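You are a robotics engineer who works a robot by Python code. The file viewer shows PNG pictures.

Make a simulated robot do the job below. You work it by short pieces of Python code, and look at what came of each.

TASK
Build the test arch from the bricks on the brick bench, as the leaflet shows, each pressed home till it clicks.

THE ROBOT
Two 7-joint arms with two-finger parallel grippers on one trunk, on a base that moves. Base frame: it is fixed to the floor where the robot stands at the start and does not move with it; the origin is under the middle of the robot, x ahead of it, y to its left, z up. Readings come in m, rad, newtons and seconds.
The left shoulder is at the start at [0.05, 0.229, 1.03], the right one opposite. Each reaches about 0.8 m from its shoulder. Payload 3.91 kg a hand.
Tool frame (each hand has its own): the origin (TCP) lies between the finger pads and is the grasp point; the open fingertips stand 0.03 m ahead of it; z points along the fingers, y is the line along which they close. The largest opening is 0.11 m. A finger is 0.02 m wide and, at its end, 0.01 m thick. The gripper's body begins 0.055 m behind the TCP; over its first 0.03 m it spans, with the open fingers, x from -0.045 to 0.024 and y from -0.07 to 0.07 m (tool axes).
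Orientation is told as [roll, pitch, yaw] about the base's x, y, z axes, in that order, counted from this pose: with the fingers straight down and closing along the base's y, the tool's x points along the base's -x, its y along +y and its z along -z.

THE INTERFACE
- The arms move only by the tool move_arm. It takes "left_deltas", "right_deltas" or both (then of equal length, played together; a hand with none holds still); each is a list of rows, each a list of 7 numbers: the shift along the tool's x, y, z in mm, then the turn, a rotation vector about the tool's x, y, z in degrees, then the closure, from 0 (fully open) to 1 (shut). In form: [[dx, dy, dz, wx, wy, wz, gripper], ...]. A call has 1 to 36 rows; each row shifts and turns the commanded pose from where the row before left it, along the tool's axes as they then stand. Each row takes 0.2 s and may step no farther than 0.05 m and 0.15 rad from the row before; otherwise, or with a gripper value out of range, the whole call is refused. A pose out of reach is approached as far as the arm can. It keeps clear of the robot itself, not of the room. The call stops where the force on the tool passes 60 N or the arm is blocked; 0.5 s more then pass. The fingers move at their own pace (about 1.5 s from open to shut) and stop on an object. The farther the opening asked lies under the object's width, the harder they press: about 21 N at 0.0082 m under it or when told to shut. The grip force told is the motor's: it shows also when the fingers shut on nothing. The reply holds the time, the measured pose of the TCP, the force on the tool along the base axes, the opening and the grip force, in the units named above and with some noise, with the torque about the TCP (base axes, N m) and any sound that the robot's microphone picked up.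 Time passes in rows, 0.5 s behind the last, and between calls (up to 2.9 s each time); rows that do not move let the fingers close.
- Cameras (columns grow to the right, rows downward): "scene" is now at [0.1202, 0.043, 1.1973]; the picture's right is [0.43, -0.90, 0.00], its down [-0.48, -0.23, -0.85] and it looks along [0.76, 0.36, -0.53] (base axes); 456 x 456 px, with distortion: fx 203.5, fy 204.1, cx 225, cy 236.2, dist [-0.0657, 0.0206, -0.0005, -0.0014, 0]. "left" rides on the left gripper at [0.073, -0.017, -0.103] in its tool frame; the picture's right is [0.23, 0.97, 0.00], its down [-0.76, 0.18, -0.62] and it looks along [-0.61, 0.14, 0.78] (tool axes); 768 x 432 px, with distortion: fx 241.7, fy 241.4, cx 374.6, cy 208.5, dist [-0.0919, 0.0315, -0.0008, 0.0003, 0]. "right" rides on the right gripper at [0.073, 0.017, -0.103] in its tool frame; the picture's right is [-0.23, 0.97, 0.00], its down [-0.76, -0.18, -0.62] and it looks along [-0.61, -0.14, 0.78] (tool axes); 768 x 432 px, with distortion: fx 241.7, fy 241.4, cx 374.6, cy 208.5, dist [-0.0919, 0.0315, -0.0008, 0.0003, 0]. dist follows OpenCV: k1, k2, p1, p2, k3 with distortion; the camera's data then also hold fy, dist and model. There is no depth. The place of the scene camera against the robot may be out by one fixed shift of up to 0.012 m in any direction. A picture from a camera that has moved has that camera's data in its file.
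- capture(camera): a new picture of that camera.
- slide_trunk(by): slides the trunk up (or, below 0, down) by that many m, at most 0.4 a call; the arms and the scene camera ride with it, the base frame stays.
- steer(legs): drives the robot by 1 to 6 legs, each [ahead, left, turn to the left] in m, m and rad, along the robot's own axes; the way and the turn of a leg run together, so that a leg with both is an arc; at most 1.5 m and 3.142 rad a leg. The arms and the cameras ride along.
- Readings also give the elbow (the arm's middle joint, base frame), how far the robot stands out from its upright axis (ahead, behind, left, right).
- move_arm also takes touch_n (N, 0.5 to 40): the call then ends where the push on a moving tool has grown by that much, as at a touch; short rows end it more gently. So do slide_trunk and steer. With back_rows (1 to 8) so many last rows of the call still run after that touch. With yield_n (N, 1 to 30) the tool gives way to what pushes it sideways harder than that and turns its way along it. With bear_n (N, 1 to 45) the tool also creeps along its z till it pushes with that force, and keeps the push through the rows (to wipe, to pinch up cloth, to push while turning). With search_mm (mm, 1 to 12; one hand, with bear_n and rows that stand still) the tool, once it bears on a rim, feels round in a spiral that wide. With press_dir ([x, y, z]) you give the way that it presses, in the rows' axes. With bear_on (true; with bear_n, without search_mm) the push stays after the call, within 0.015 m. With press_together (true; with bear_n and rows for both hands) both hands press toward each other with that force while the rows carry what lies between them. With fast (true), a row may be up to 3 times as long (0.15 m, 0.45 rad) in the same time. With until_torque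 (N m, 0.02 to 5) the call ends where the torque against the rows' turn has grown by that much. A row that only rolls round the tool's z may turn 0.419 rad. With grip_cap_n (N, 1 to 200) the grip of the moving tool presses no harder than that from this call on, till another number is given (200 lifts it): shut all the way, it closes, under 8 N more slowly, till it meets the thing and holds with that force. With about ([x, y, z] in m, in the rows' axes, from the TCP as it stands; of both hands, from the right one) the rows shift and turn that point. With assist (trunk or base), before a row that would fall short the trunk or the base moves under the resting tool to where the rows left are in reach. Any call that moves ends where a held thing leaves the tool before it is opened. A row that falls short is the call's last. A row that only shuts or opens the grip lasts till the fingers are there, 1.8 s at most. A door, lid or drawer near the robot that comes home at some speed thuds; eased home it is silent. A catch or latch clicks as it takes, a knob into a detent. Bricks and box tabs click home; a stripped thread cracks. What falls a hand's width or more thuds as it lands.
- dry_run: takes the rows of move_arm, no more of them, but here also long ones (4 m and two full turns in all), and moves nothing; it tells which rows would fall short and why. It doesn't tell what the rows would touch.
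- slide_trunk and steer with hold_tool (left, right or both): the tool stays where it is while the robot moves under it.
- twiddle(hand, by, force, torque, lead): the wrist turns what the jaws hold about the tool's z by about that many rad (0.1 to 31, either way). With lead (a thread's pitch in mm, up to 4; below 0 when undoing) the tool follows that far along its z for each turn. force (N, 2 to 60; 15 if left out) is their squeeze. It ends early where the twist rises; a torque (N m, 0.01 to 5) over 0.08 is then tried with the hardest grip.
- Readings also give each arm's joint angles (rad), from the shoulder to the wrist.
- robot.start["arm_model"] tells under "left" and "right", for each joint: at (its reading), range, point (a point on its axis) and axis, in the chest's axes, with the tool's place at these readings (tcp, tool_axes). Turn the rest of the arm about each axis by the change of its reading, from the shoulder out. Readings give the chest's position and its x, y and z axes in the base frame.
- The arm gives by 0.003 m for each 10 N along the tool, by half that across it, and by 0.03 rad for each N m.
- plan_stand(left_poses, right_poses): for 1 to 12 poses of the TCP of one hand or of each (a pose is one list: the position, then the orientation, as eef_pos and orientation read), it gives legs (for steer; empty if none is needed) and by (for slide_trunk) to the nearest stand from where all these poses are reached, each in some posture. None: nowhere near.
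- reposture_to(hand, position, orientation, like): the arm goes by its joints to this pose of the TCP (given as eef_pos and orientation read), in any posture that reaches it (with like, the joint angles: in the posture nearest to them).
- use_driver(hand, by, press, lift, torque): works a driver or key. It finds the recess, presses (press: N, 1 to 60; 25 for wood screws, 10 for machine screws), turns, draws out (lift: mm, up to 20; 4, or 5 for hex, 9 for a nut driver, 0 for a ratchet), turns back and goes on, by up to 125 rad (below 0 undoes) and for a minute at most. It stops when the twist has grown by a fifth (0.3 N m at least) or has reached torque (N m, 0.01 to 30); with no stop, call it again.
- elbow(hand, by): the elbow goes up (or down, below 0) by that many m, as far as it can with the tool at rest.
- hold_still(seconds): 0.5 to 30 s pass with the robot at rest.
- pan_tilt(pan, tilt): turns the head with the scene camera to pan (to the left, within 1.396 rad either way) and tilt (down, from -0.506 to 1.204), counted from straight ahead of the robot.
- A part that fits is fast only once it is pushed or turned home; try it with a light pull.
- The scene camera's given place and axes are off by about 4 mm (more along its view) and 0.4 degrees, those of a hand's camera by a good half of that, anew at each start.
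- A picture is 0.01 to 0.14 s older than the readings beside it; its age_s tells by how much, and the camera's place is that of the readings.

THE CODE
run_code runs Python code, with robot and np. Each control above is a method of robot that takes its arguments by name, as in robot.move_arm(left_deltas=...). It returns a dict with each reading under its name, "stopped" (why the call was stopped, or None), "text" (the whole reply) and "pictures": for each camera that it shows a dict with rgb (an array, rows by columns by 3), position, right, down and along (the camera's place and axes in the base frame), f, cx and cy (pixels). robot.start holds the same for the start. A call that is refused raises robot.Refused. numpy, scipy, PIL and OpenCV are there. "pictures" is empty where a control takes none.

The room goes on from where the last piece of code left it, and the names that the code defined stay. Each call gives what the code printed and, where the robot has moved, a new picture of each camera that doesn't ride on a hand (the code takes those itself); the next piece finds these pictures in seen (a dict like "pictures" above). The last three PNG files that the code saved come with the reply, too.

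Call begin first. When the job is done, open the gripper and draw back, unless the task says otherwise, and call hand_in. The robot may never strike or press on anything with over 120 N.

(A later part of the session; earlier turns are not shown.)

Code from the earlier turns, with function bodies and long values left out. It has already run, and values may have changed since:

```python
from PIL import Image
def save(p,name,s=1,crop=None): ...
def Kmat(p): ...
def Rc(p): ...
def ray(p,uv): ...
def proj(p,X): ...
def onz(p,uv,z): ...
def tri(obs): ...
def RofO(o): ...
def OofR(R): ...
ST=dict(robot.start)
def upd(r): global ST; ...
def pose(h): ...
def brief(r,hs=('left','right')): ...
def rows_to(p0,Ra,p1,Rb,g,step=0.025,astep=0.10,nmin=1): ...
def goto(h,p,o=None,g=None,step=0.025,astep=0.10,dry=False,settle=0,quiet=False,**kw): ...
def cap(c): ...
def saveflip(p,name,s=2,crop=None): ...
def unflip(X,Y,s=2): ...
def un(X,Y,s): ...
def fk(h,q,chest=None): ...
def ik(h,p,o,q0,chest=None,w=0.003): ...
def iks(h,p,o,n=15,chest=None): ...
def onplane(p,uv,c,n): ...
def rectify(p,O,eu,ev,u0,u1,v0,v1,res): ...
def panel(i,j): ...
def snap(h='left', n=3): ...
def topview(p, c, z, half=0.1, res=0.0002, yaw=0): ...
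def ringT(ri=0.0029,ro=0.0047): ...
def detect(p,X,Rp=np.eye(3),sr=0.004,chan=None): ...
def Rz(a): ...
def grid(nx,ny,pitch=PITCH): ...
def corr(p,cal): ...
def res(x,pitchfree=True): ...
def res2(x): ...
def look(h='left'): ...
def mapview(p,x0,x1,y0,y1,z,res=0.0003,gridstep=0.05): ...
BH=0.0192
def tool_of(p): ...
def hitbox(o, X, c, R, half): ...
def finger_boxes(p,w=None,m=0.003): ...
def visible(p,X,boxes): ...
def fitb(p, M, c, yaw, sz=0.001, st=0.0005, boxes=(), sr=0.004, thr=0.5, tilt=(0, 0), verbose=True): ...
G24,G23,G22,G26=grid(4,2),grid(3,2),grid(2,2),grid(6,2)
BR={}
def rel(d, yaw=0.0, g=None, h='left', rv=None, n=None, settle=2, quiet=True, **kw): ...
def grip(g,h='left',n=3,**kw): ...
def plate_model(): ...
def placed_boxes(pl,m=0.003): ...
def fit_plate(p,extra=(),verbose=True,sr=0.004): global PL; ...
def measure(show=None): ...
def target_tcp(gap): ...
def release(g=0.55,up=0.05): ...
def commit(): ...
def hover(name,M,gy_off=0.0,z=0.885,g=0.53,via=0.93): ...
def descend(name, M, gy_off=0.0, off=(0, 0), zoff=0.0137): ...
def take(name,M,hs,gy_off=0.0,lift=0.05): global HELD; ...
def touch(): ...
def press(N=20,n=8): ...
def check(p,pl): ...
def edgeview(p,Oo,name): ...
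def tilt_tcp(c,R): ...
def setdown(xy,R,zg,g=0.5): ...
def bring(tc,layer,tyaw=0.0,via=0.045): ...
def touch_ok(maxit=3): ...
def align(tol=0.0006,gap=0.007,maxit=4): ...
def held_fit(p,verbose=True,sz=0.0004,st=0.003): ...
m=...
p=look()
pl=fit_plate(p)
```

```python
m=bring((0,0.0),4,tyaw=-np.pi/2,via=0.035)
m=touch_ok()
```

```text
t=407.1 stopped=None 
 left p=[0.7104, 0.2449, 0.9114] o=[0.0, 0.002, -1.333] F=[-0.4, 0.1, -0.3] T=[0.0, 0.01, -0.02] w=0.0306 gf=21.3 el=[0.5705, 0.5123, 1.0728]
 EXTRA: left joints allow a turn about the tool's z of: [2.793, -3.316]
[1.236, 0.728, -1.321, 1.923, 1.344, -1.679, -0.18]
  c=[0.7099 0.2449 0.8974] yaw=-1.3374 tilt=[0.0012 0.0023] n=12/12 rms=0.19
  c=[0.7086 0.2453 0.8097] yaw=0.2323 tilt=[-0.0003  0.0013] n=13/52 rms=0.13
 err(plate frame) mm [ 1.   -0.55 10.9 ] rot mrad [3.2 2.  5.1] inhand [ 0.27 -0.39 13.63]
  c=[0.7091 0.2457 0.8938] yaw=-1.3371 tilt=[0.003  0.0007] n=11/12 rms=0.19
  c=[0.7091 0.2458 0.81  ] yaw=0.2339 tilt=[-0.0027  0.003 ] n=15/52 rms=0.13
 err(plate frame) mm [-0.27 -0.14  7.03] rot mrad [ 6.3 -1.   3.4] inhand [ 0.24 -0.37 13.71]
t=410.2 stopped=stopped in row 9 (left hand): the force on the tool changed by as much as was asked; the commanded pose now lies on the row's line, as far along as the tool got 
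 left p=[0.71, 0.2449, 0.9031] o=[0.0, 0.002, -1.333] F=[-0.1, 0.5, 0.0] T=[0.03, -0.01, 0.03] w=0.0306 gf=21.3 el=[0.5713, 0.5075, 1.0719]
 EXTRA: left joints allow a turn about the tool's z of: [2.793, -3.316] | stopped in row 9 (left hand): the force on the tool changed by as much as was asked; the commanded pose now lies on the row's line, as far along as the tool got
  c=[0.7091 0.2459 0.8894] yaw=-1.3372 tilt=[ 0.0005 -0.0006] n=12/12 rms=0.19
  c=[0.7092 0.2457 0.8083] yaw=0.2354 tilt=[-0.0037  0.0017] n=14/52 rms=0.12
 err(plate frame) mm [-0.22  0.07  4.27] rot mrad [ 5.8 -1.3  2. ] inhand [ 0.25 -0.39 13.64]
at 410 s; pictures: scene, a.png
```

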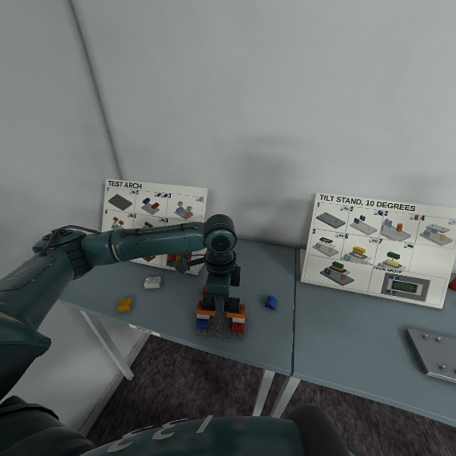

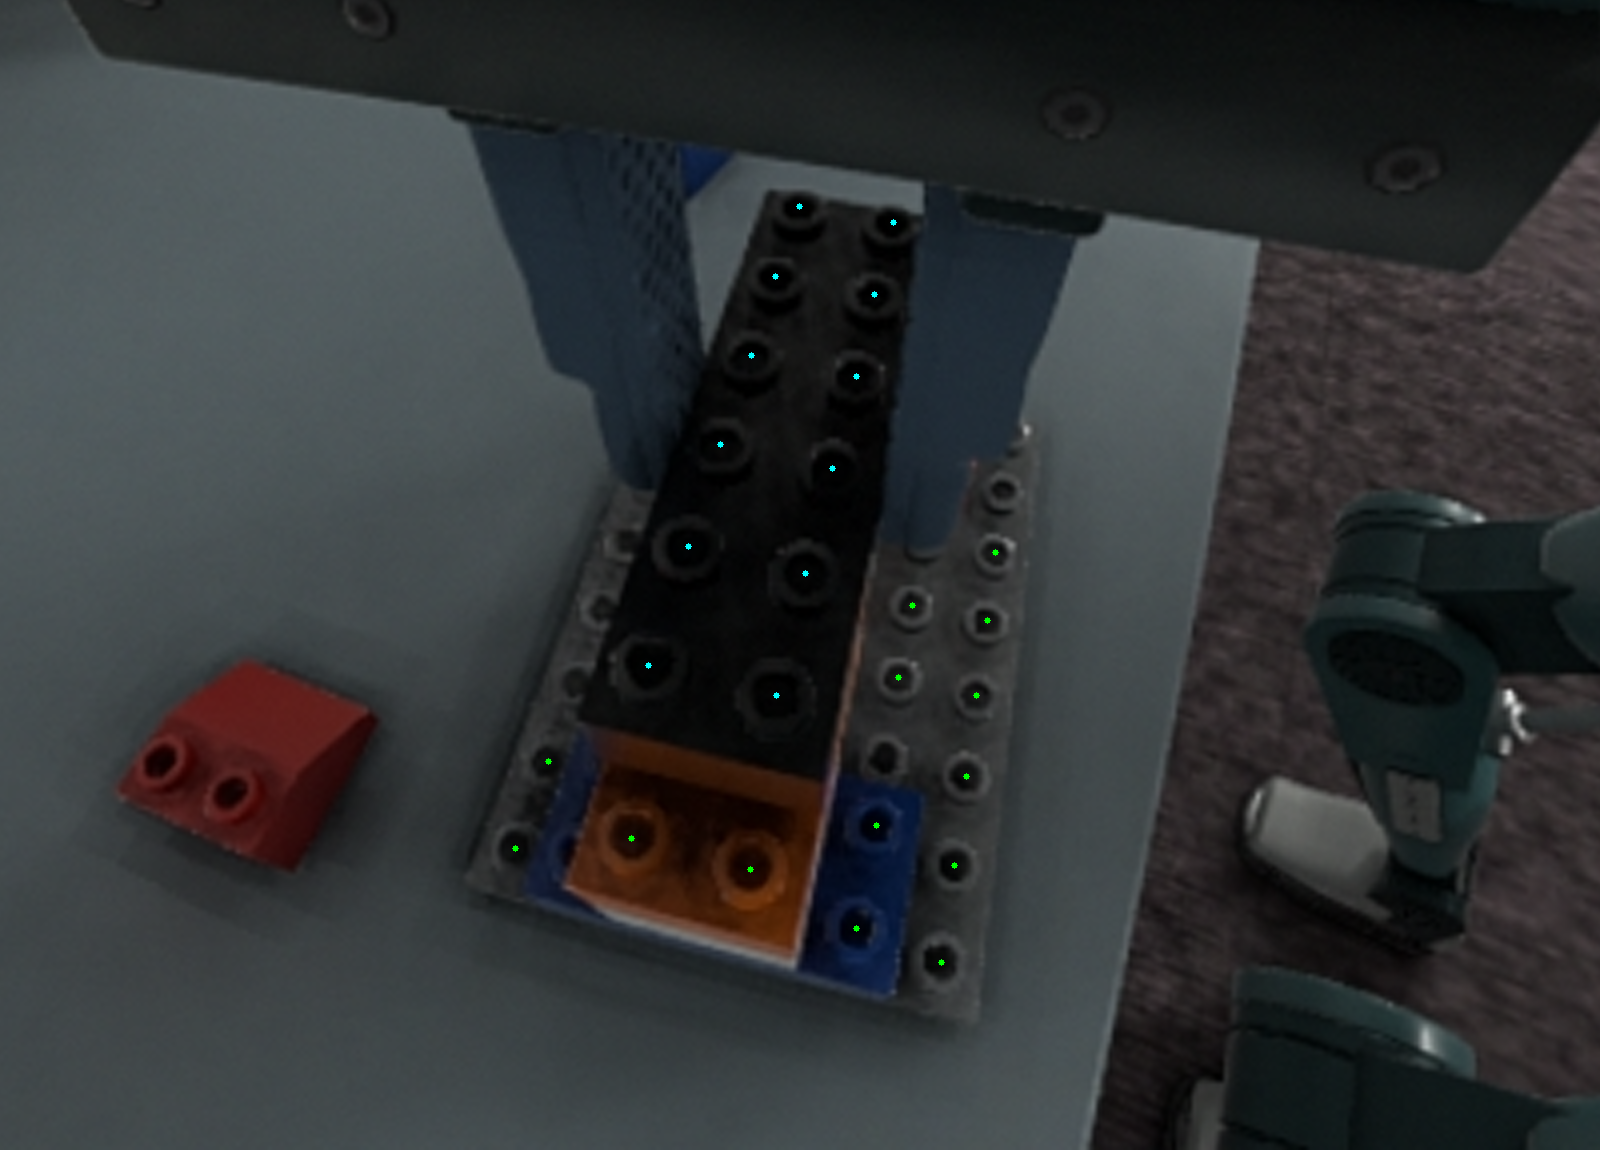

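```python
m=press(23)
```

```text
t=412.1 stopped=None 
 left p=[0.7096, 0.244, 0.9012] o=[0.005, 0.0, -1.334] F=[-1.8, 1.2, 21.0] T=[0.07, 0.1, -0.01] w=0.0306 gf=21.2 el=[0.5663, 0.5089, 1.0695]
 EXTRA: left joints allow a turn about the tool's z of: [2.793, -3.316]
  c=[0.7097 0.2431 0.8877] yaw=-1.3397 tilt=[ 0.0104 -0.0032] n=11/12 rms=0.18
  c=[0.7091 0.2444 0.8102] yaw=0.2348 tilt=[-0.0027  0.0034] n=15/52 rms=0.15
 err(plate frame) mm [ 0.15 -1.47  0.71] rot mrad [ 3.7 -8.1  1.7] inhand [-0.83 -0.12 14.1 ]
at 412 s; pictures: scene, a.png
```

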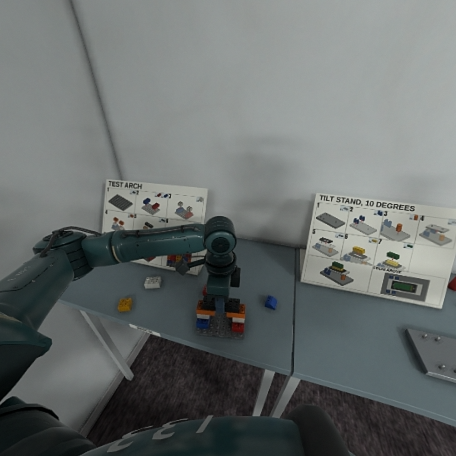

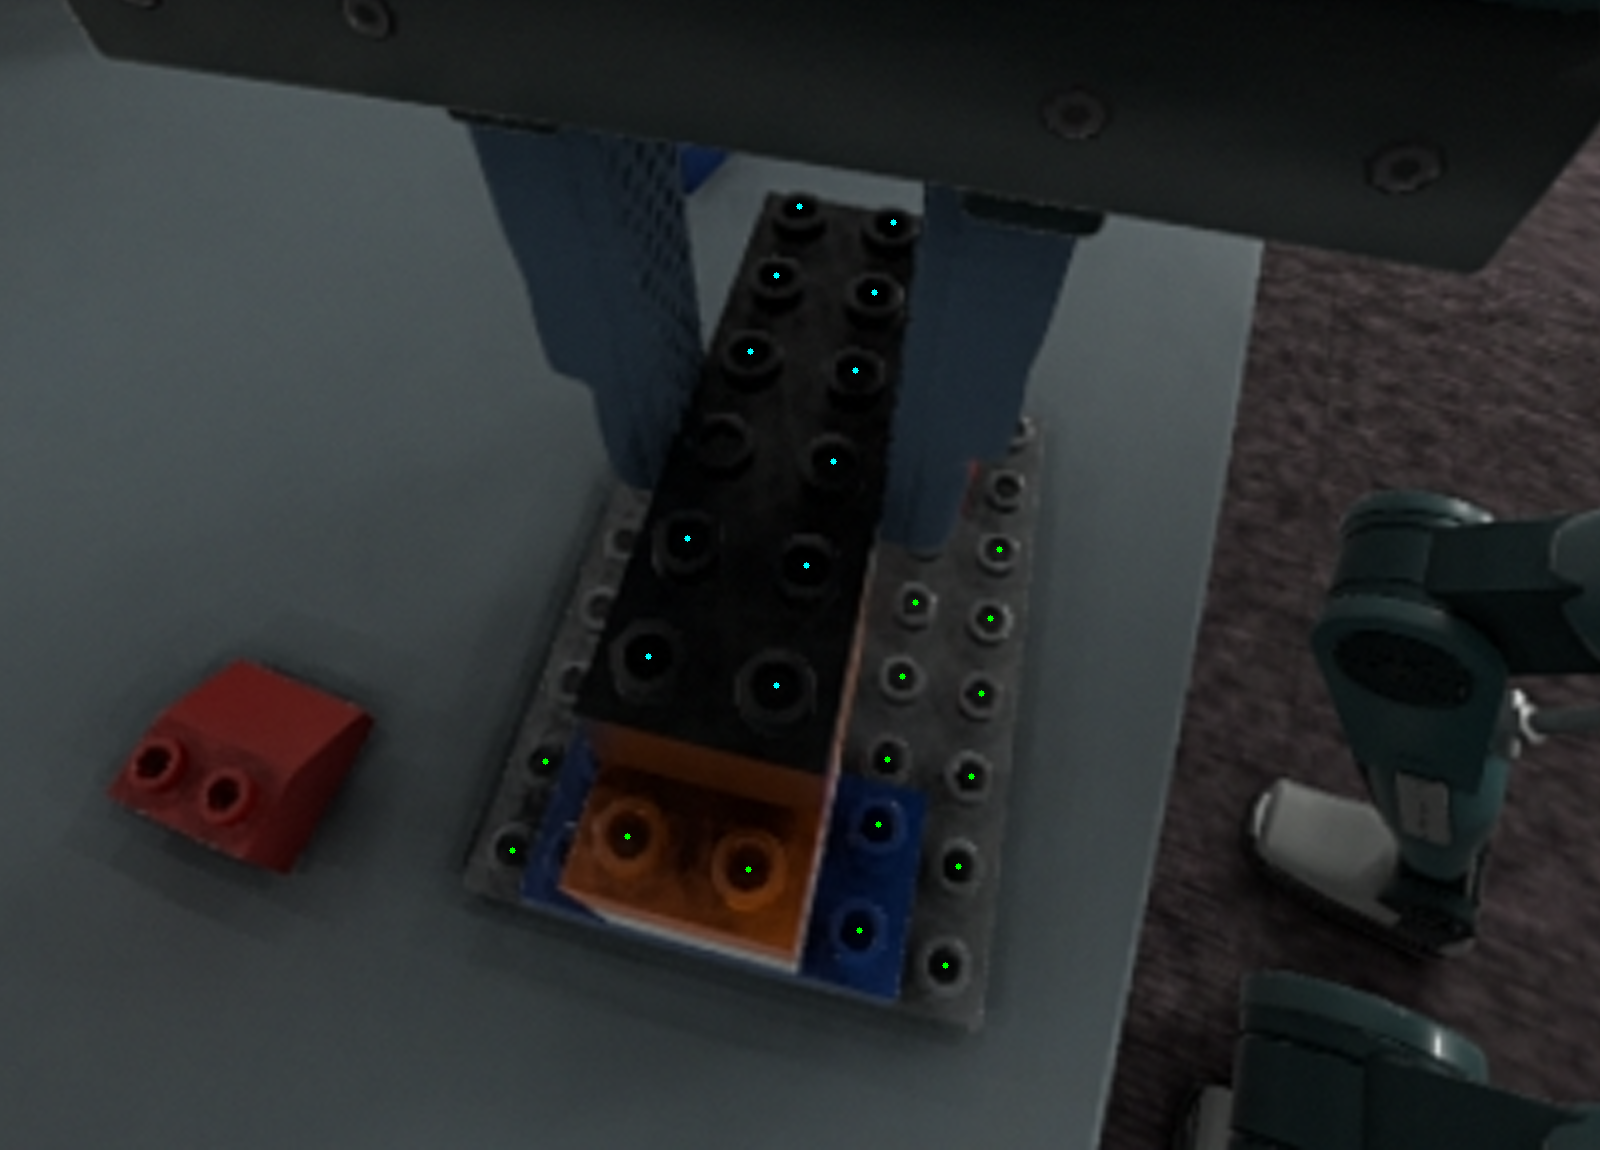

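```python
p=m['p'];pl=m['pl']
hb=fitb(p,G26,m['hb']['c'],m['hb']['yaw'],sz=0.005,st=0.1,thr=0.4)
X=(hb['c']+G26@hb['R'].T-pl['c'])@pl['R']
print(np.round((X-[0,0,4*BH])*1000,1)[[0,1,10,11]])
```

```text
c=[0.7095 0.2434 0.8883] yaw=-1.3381 tilt=[ 0.0217 -0.0009] n=12/12 rms=0.16
[[ -8.1  38.8   2.2]
 [  7.9  38.8   2.3]
 [ -8.2 -41.1   0.4]
 [  7.8 -41.2   0.5]]
at 412 s; pictures: none, as the robot has not moved
```

```python
m=press(27,n=6)
def ends(m):
    p=m['p'];pl=m['pl']
    hb=fitb(p,G26,m['hb']['c'],m['hb']['yaw'],sz=0.005,st=0.1,thr=0.4)
    X=(hb['c']+G26@hb['R'].T-pl['c'])@pl['R']
    print(np.round((X-[0,0,4*BH])*1000,1)[[0,1,10,11]])
ends(m)
```

```text
t=413.4 stopped=None 
 left p=[0.71, 0.2458, 0.8981] o=[0.004, -0.004, -1.335] F=[-2.5, 3.0, 26.4] T=[-0.03, 0.17, -0.01] w=0.0307 gf=21.4 el=[0.5694, 0.5091, 1.0663]
 EXTRA: left joints allow a turn about the tool's z of: [2.793, -3.316] | heard: click
  c=[0.7098 0.2448 0.8864] yaw=-1.3398 tilt=[-0.0022 -0.0044] n=11/12 rms=0.18
  c=[0.7095 0.2451 0.8094] yaw=0.2359 tilt=[-0.0022  0.0022] n=15/52 rms=0.12
 err(plate frame) mm [ 0.13 -0.53  0.14] rot mrad [ 1.3 -6.5  1.1] inhand [ 0.08 -0.17 12.46]
  c=[0.7097 0.2449 0.8865] yaw=-1.3397 tilt=[-0.0019 -0.0026] n=12/12 rms=0.20
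[[ -7.9  39.6   0.2]
 [  8.1  39.5   0.3]
 [ -8.3 -40.4   0.3]
 [  7.7 -40.5   0.3]]
at 413 s; pictures: scene, a.png
```

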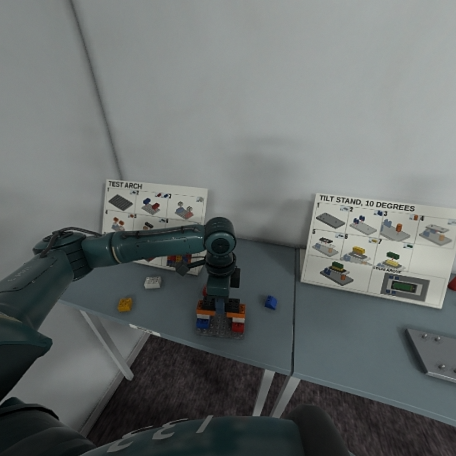

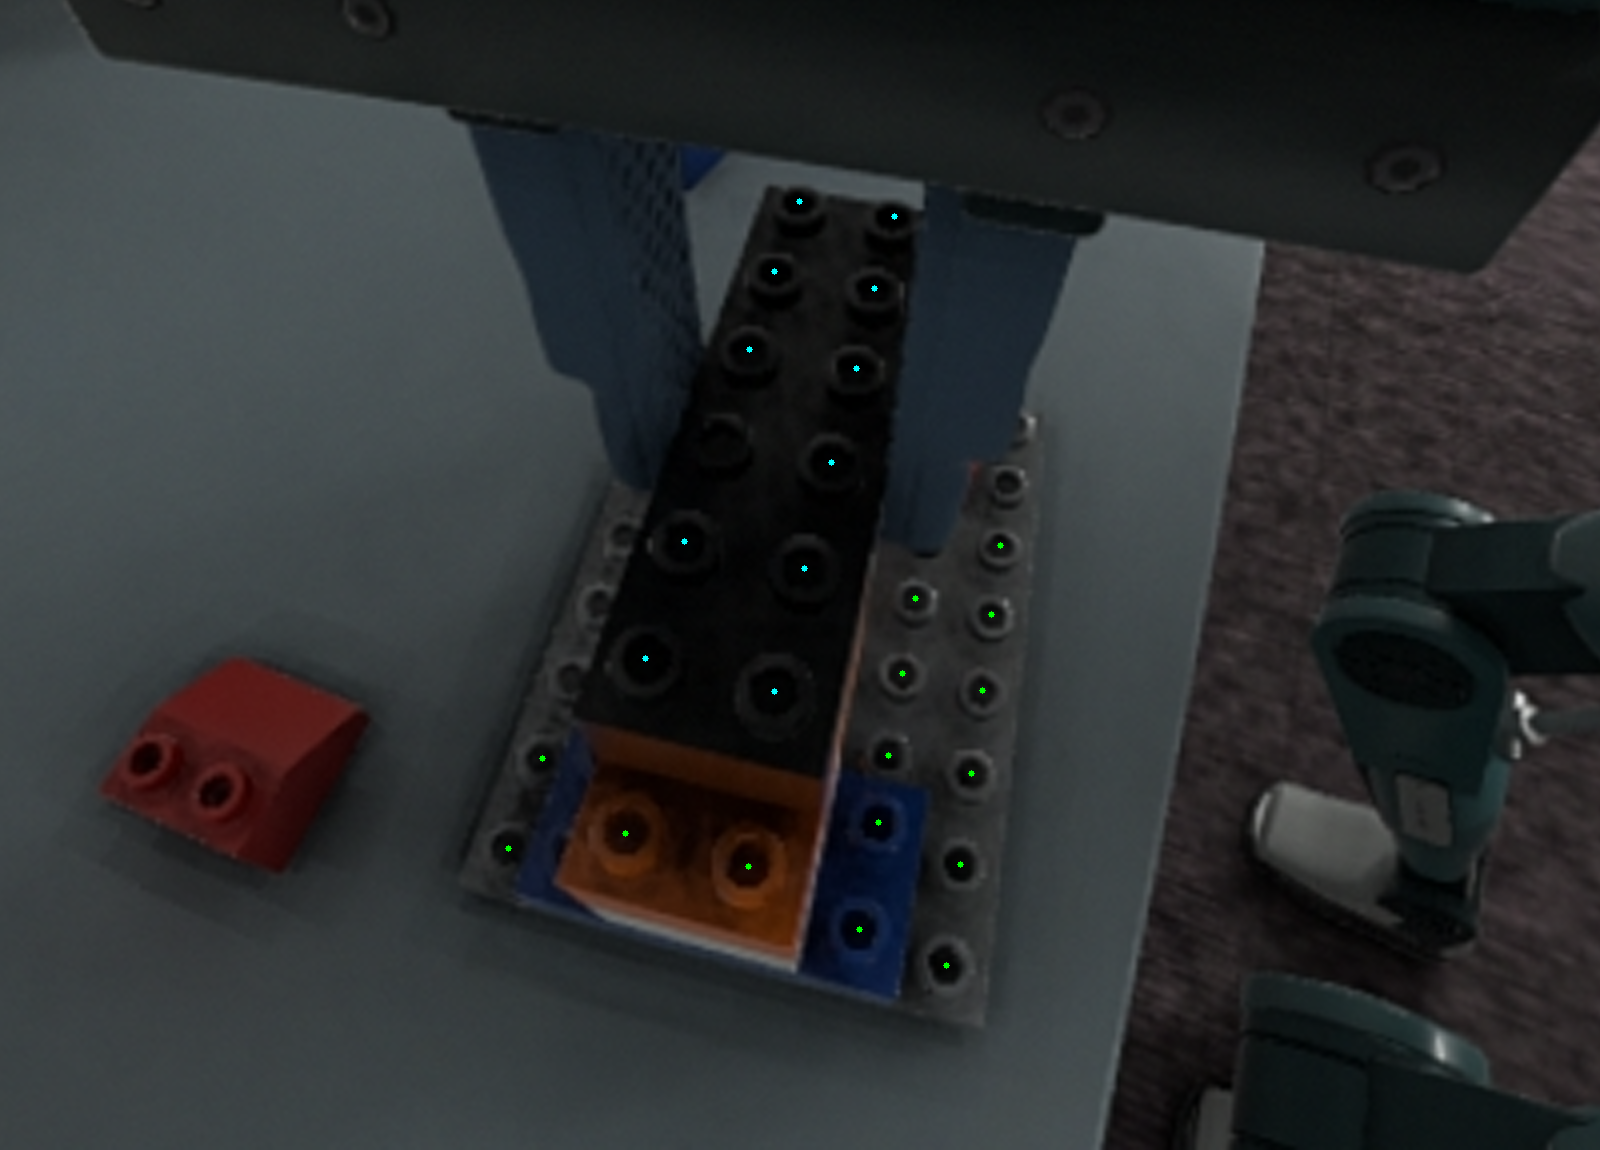

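```python
PL=m['pl'];release(up=0.035);commit()
grip(1.0)
def thumb(xy,layer,N=22,yaw=-np.pi/2):
    c=PL['c']+Rz(PL['yaw'])@np.array([xy[0],xy[1],0]);z=0.8095+layer*BH+0.03
    o=[0,0,PL['yaw']+yaw]
    goto('left',[c[0],c[1],z+0.015],o,quiet=True,step=0.012)
    goto('left',[c[0],c[1],z+0.005],o,quiet=True,settle=1)
    r=upd(robot.move_arm(left_deltas=[[0,0,0.8,0,0,0,1.0]]*12,touch_n=3));print('touch z err mm',round((ST['left_eef_pos'][2]-z)*1000,1),r['stopped'] is not None)
    r=upd(robot.move_arm(left_deltas=[[0,0,0,0,0,0,1.0]]*7,bear_n=N));brief(r,('left',))
    rel([0,0,0.022],settle=1)
thumb((0,0.036),4);thumb((0,-0.036),4)
```

```text
F [-3.67  2.42 26.2 ]
t=414.6 stopped=None 
 left p=[0.7104, 0.2456, 0.8995] o=[0.002, -0.002, -1.336] F=[-1.1, 0.8, 12.0] T=[-0.05, 0.02, -0.01] w=0.0306 gf=21.4 el=[0.5695, 0.5103, 1.0678]
 EXTRA: left joints allow a turn about the tool's z of: [2.793, -3.316]
t=416.0 stopped=None 
 left p=[0.7105, 0.2456, 0.8998] o=[0.002, -0.002, -1.335] F=[0.7, 0.5, -0.5] T=[0.05, 0.02, -0.01] w=0.0495 gf=0.0 el=[0.5695, 0.5103, 1.0678]
 EXTRA: left joints allow a turn about the tool's z of: [2.793, -3.316]
t=418.5 stopped=None 
 left p=[0.7092, 0.2448, 0.9281] o=[-0.002, 0.0, -1.335] F=[-1.0, 0.0, -0.5] T=[-0.03, 0.0, -0.01] w=0.0 gf=13.9 el=[0.5718, 0.5095, 1.0784]
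 EXTRA: left joints allow a turn about the tool's z of: [2.793, -3.142]
touch z err mm 1.1 True
t=423.9 stopped=None 
 left p=[0.7005, 0.2795, 0.917] o=[0.003, 0.0, -1.336] F=[-4.2, 2.0, 22.8] T=[0.03, 0.17, 0.0] w=0.0 gf=14.3 el=[0.5472, 0.5345, 1.0776]
 EXTRA: left joints allow a turn about the tool's z of: [2.793, -3.316]
touch z err mm 2.0 True
t=430.5 stopped=None 
 left p=[0.7191, 0.2112, 0.9182] o=[0.005, 0.0, -1.334] F=[-2.3, 3.1, 22.5] T=[0.12, 0.22, -0.03] w=0.0 gf=14.4 el=[0.5907, 0.4796, 1.0683]
 EXTRA: left joints allow a turn about the tool's z of: [2.793, -3.142]
at 431 s; pictures: scene
```

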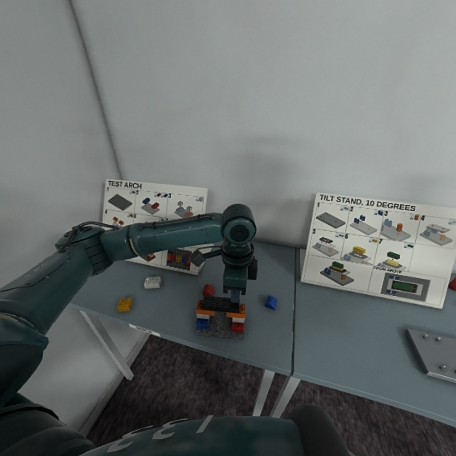

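```python
goto('left',[0.70,0.243,0.97],[0,0,0.235],g=0.0,settle=3,quiet=True,astep=0.14)
p=look();pl=fit_plate(p);PL=pl;check(p,pl);saveflip(p,'b.png',2)
BR['yellow']['yaw']-=np.pi/2
hover('yellow',G22,via=0.96)
if descend('yellow',G22):
    take('yellow',G22,(0.016,0.016),lift=0.06)
```

```text
c=[0.7099 0.2444 0.8091] yaw=0.2313 tilt=[-0.0044  0.0063] n=30/56 rms=0.20
red n 2 height err mm -0.81 rms px 0.20
blue n 2 height err mm -0.97 rms px 0.20
orA n 2 height err mm -0.04 rms px 0.20
black n 10 height err mm 0.19 rms px 0.14
t=440.9 stopped=None 
 left p=[0.6518, 0.5301, 0.8843] o=[0.002, 0.002, -1.049] F=[-0.4, 0.6, -0.8] T=[-0.03, 0.03, 0.0] w=0.0515 gf=0.1 el=[0.3733, 0.6296, 1.1335]
 EXTRA: left joints allow a turn about the tool's z of: [2.269, -3.491]
  c=[0.6501 0.5327 0.8228] yaw=-1.0618 tilt=[-0.  0.] n=4/4 rms=0.07
tool [0.6517 0.5298 0.8843] [ 0.0046 -0.0003 -1.0498]
  c=[0.6501 0.5327 0.8227] yaw=-1.0614 tilt=[-0.  0.] n=4/4 rms=0.07
 d [ -1.6   3.  -47.9] rv [ -2.    4.2 -11.7]
  c=[0.6514 0.5325 0.8228] yaw=-1.0511 tilt=[-0. -0.] n=4/4 rms=0.17
 d [-1.5  0.9  0.6] rv [-0.7 -6.   6. ]
  c=[0.6511 0.5331 0.8229] yaw=-1.0508 tilt=[-0. -0.] n=4/4 rms=0.16
before grip [-1.18  0.14 14.59] [0.6503 0.5342 0.8375]
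t=445.6 stopped=None 
 left p=[0.6489, 0.5345, 0.8381] o=[0.002, -0.007, -1.058] F=[-0.4, -0.9, 0.4] T=[-0.01, -0.04, -0.02] w=0.0307 gf=21.1 el=[0.3774, 0.6259, 1.1253]
 EXTRA: left joints allow a turn about the tool's z of: [2.269, -3.665]
  c=[0.651  0.532  0.8816] yaw=-1.0600 tilt=[-0.0059 -0.0061] n=4/4 rms=0.33
in hand [-1.18 -0.34 14.72] w 0.0307
at 447 s; pictures: scene, b.png, a.png
```

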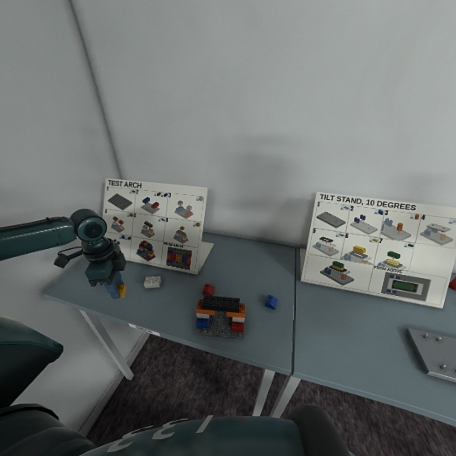

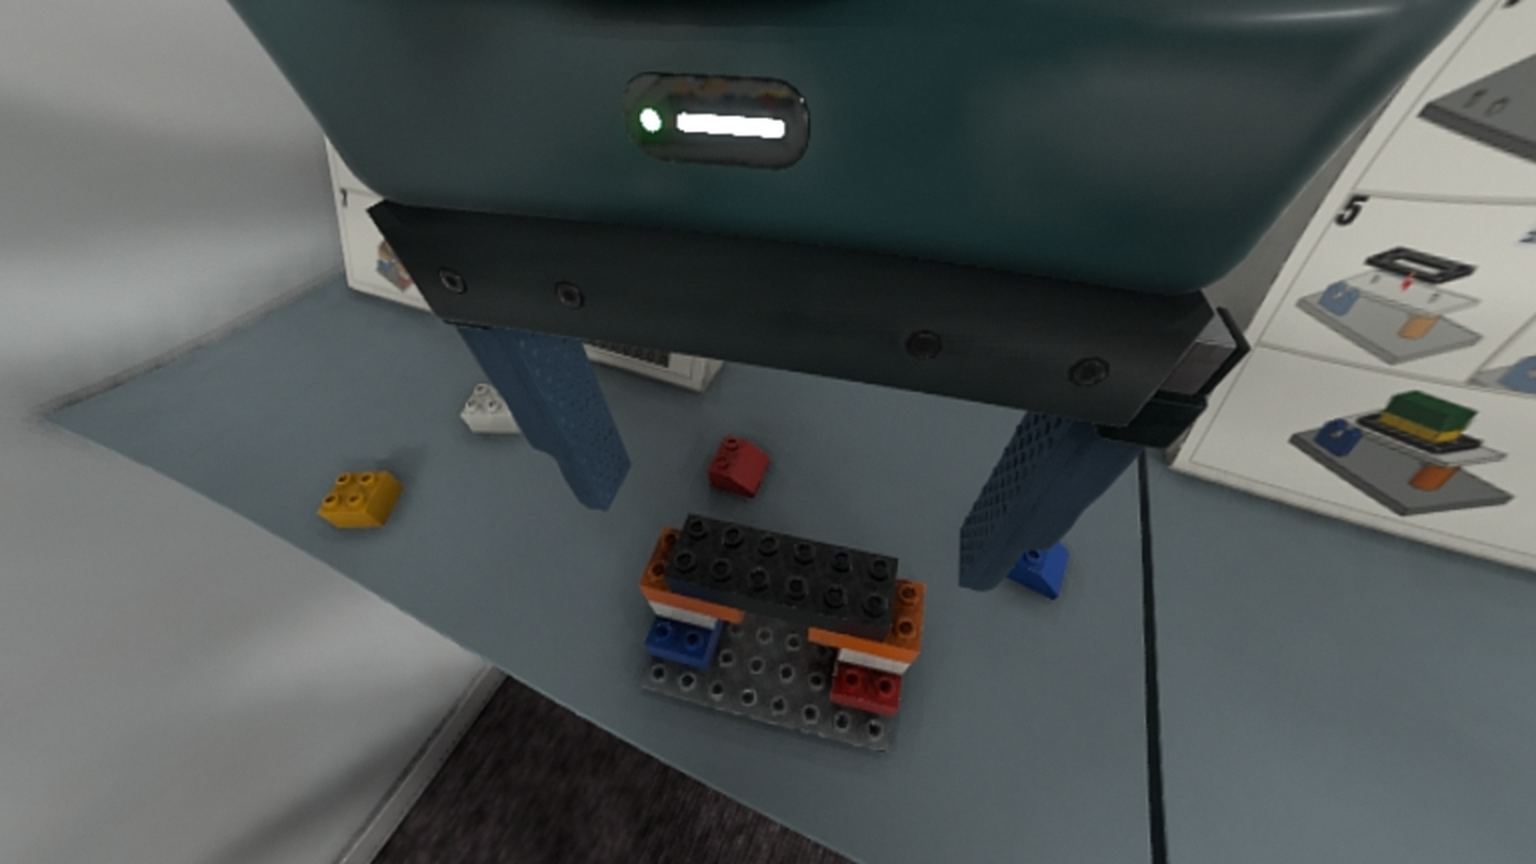

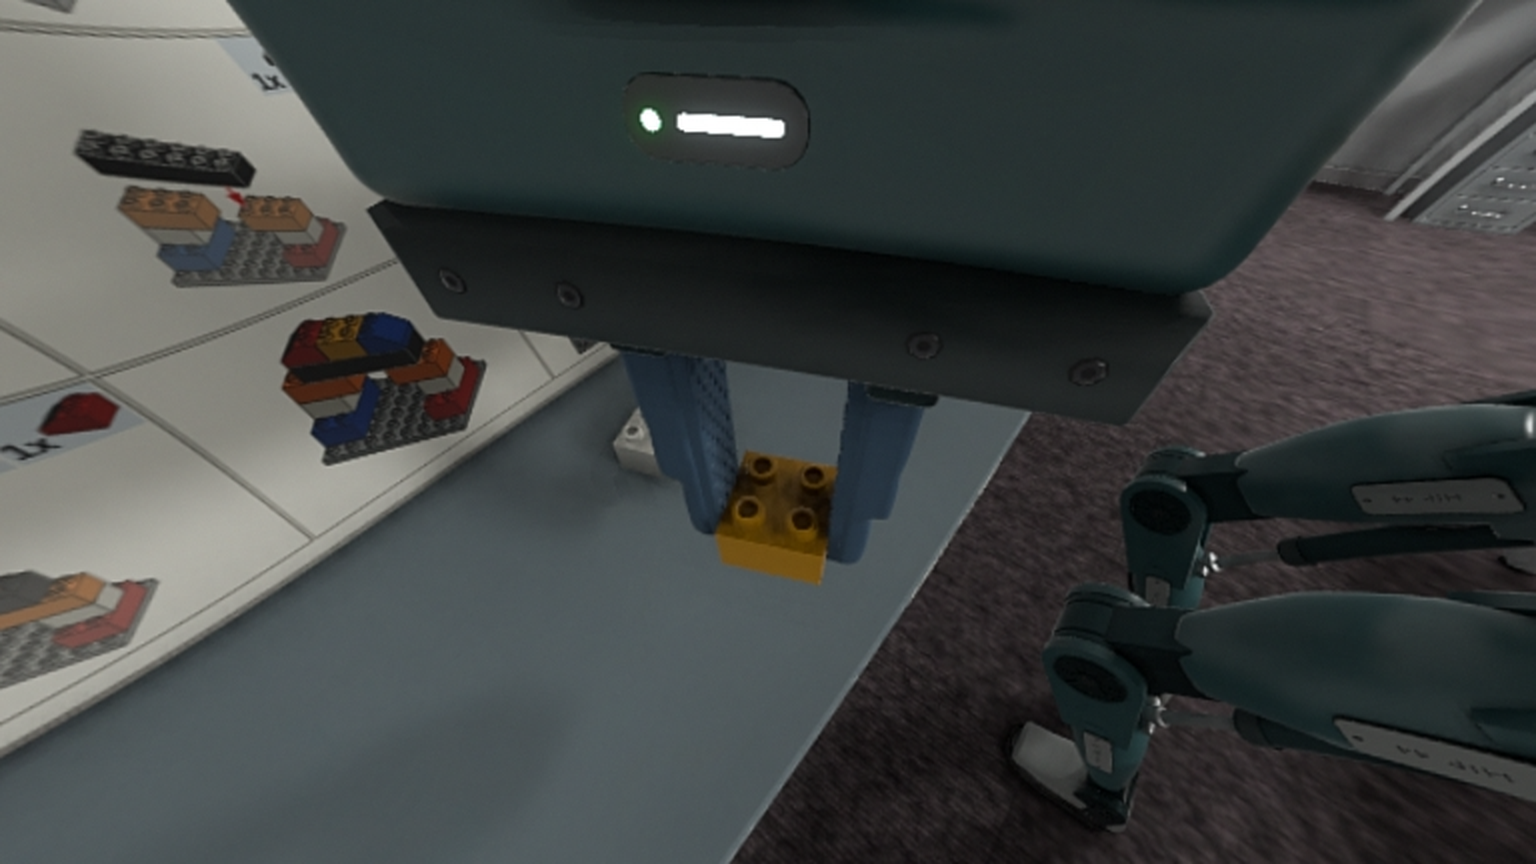

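```python
m=bring((0,0.0),5,tyaw=-np.pi/2,via=0.035)
m=touch_ok()
```

```text
t=452.1 stopped=None 
 left p=[0.7091, 0.2448, 0.9321] o=[-0.003, -0.003, -1.339] F=[0.4, -0.5, -0.2] T=[0.02, 0.03, 0.03] w=0.0307 gf=21.3 el=[0.5736, 0.5104, 1.0842]
 EXTRA: left joints allow a turn about the tool's z of: [2.793, -3.142]
[1.283, 0.735, -1.314, 1.941, 1.395, -1.7, -0.173]
  c=[0.7079 0.2428 0.9161] yaw=-1.3470 tilt=[-0.0038  0.0014] n=4/4 rms=0.21
  c=[0.7087 0.2448 0.8089] yaw=0.2347 tilt=[-0.0003  0.0031] n=24/56 rms=0.21
 err(plate frame) mm [-1.48 -1.81 11.14] rot mrad [-2.7 -1.8 -1.9] inhand [-1.03 -0.21 14.78]
  c=[0.7095 0.246  0.9125] yaw=-1.3476 tilt=[-0.0044  0.0006] n=4/4 rms=0.19
  c=[0.7091 0.2454 0.8095] yaw=0.2333 tilt=[-0.0004  0.0018] n=22/56 rms=0.20
 err(plate frame) mm [0.38 0.45 7.06] rot mrad [-3.3 -1.2 -1.4] inhand [-1.03 -0.19 14.78]
t=455.4 stopped=stopped in row 9 (left hand): the force on the tool changed by as much as was asked; the commanded pose now lies on the row's line, as far along as the tool got 
 left p=[0.7093, 0.2475, 0.9223] o=[-0.003, -0.003, -1.339] F=[0.4, -0.2, 0.8] T=[-0.01, -0.01, -0.01] w=0.0307 gf=20.8 el=[0.5709, 0.5131, 1.0832]
 EXTRA: left joints allow a turn about the tool's z of: [2.793, -3.142] | stopped in row 9 (left hand): the force on the tool changed by as much as was asked; the commanded pose now lies on the row's line, as far along as the tool got
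  c=[0.7102 0.2473 0.9091] yaw=-1.3469 tilt=[-0.0034  0.001 ] n=4/4 rms=0.18
  c=[0.7098 0.2476 0.8101] yaw=0.2307 tilt=[0.0011 0.0028] n=22/56 rms=0.18
 err(plate frame) mm [ 0.06 -0.33  3.07] rot mrad [-3.9 -1.9  2.6] inhand [-1.06 -0.2  14.82]
at 455 s; pictures: scene, a.png
```

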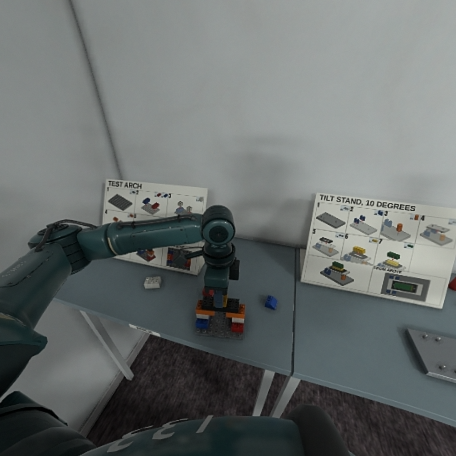

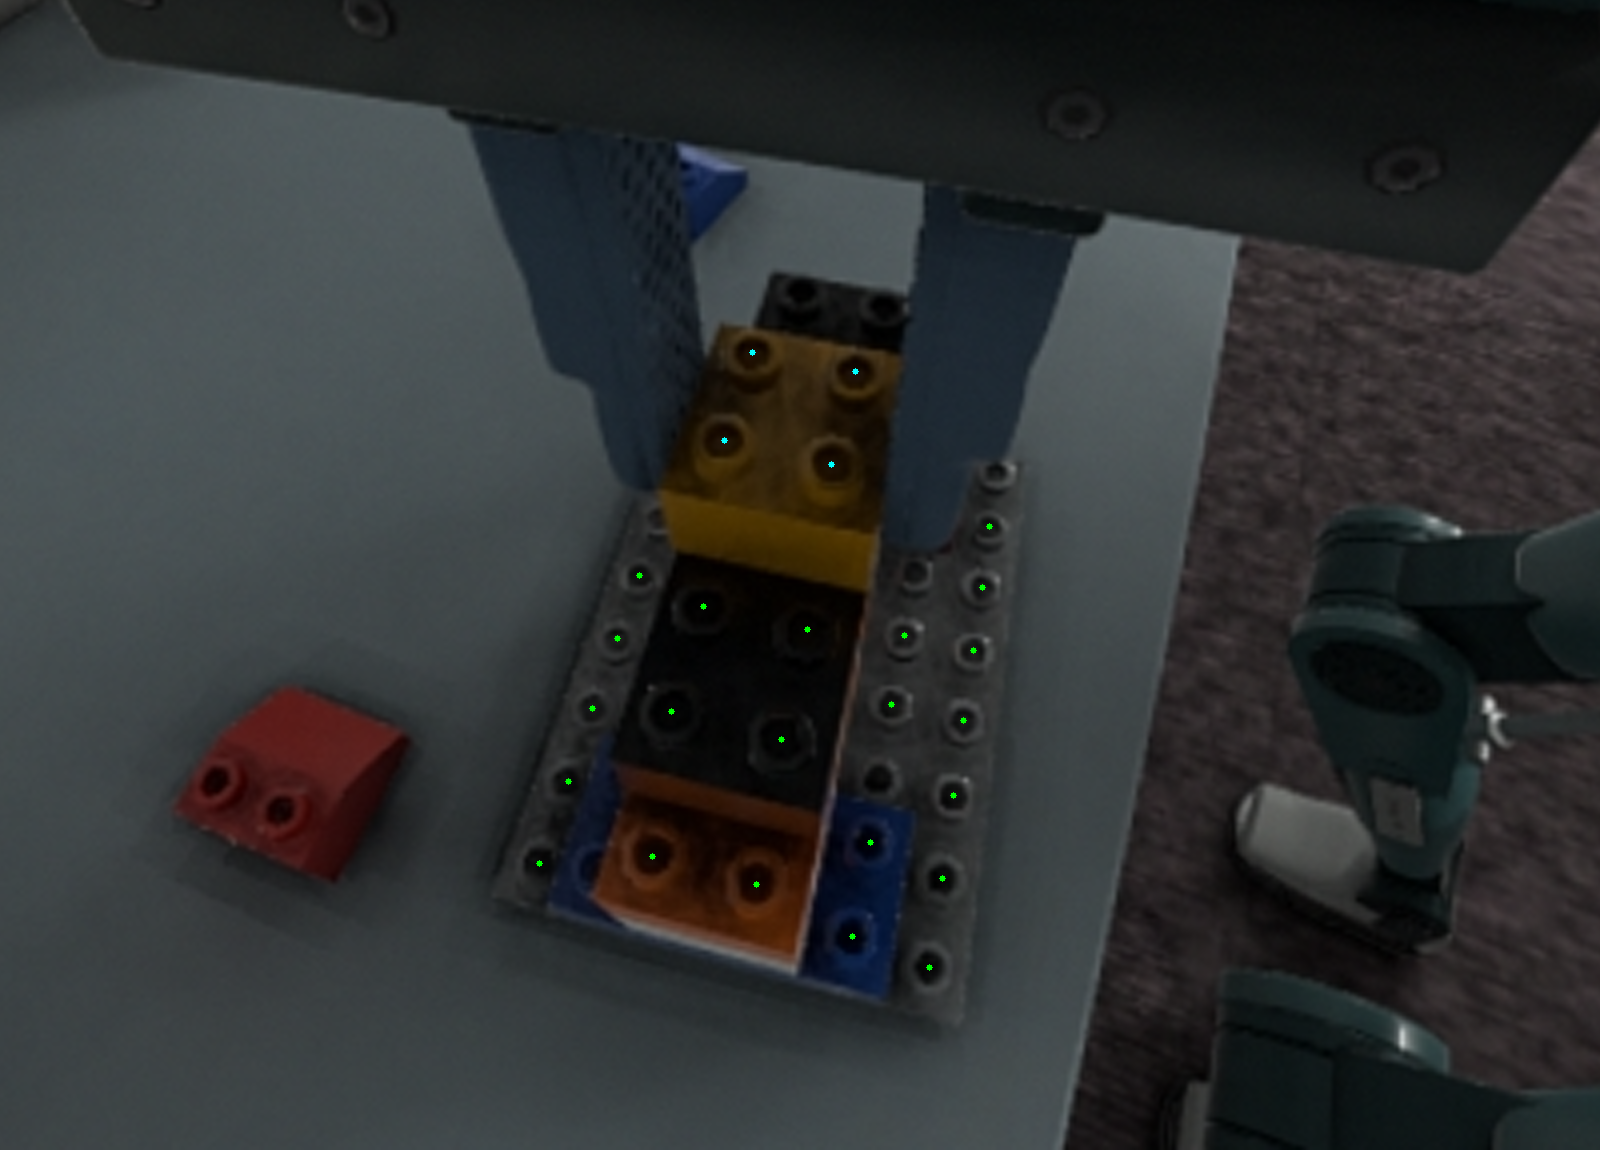

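```python
PL=m['pl'];m=press(17)
```

```text
t=457.1 stopped=None 
 left p=[0.7098, 0.2465, 0.921] o=[0.003, -0.005, -1.341] F=[-2.5, 2.2, 17.2] T=[0.05, 0.07, 0.0] w=0.0307 gf=21.2 el=[0.5711, 0.5136, 1.0792]
 EXTRA: left joints allow a turn about the tool's z of: [2.793, -3.316] | heard: click
  c=[0.7091 0.2457 0.9055] yaw=-1.3464 tilt=[-0.0051 -0.0024] n=4/4 rms=0.20
  c=[0.7089 0.2461 0.8101] yaw=0.2309 tilt=[-0.0016  0.0025] n=16/56 rms=0.22
 err(plate frame) mm [-0.05 -0.58 -0.66] rot mrad [-2.7 -4.9  1.1] inhand [-1.06 -0.26 14.79]
at 457 s; pictures: scene, a.png
```

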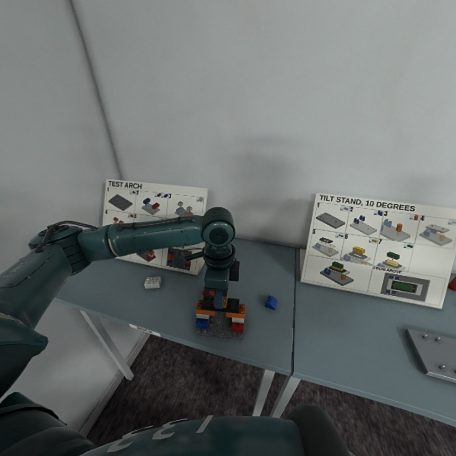

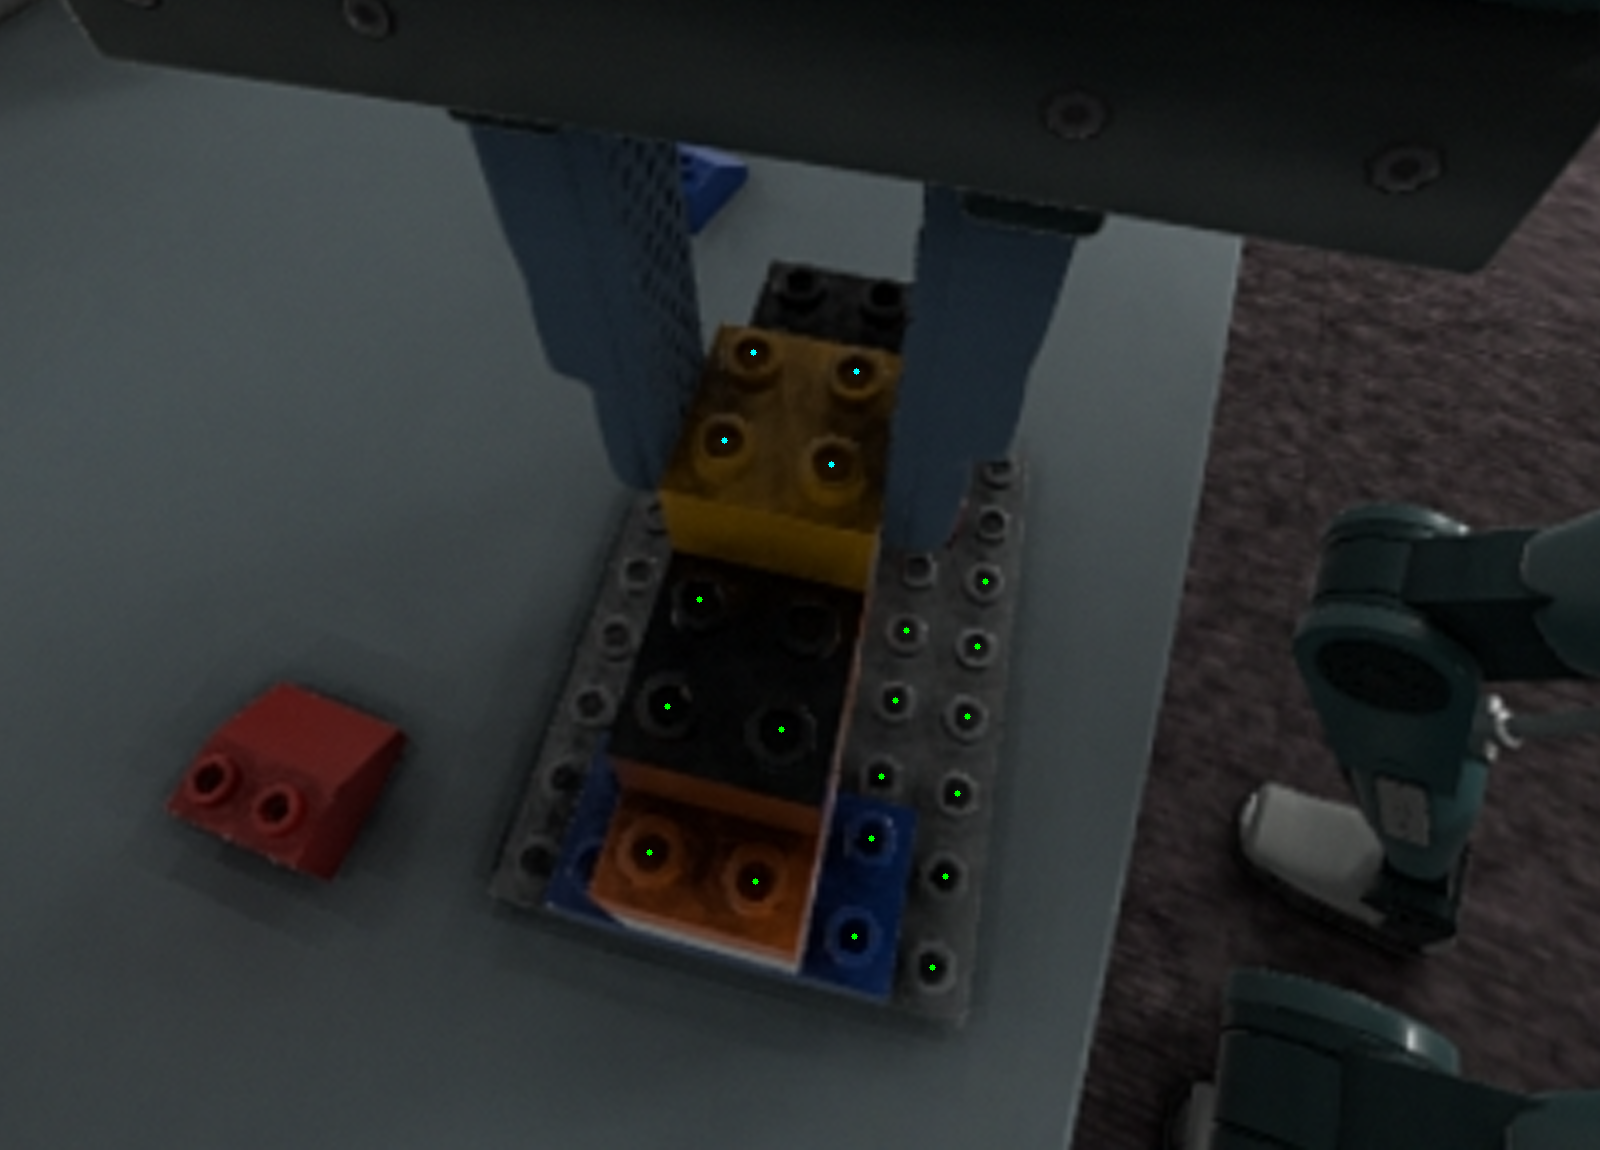

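```python
release();commit()
p=look();pl=fit_plate(p);PL=pl;check(p,pl)
GS=np.array([[-0.008,-0.008,0],[-0.008,0.008,0]])
BR['bs']=dict(c=np.array([0.8124,0.1235,0.8228]),yaw=-1.645)
hover('bs',GS,via=0.97)
p=look();Image.fromarray(topview(p,BR['bs']['c'],0.8228,half=0.04,res=0.0001,yaw=BR['bs']['yaw'])).save('b.png')
```

```text
F [-2.01  2.6  16.74]
t=458.3 stopped=None 
 left p=[0.7099, 0.2464, 0.921] o=[0.003, -0.005, -1.341] F=[-1.3, 0.5, 8.4] T=[0.03, -0.03, -0.04] w=0.0307 gf=21.1 el=[0.5711, 0.5136, 1.0792]
 EXTRA: left joints allow a turn about the tool's z of: [2.793, -3.316]
t=459.9 stopped=None 
 left p=[0.71, 0.2464, 0.9213] o=[0.002, -0.005, -1.341] F=[-0.5, -0.2, -0.2] T=[0.0, 0.0, 0.01] w=0.0493 gf=0.1 el=[0.5711, 0.5136, 1.0792]
 EXTRA: left joints allow a turn about the tool's z of: [2.793, -3.316]
  c=[0.7085 0.2452 0.8096] yaw=0.2290 tilt=[0.0003 0.0016] n=25/56 rms=0.17
blue n 2 height err mm 0.33 rms px 0.10
orB n 2 height err mm -1.14 rms px 0.13
black n 5 height err mm -0.10 rms px 0.23
yellow n 4 height err mm 0.08 rms px 0.12
t=467.2 stopped=None 
 left p=[0.8112, 0.124, 0.8848] o=[0.0, 0.002, -1.648] F=[0.7, 0.5, 1.0] T=[0.06, -0.01, -0.03] w=0.0517 gf=0.1 el=[0.6369, 0.3639, 1.0759]
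 EXTRA: left joints allow a turn about the tool's z of: [2.269, -3.84]
  c=[0.8129 0.1237 0.8225] yaw=-1.6463 tilt=[-0.  0.] n=2/2 rms=0.07
tool [0.8111 0.1228 0.8845] [ 0.0001  0.0053 -1.6473]
at 467 s; pictures: scene, a.png, b.png
```

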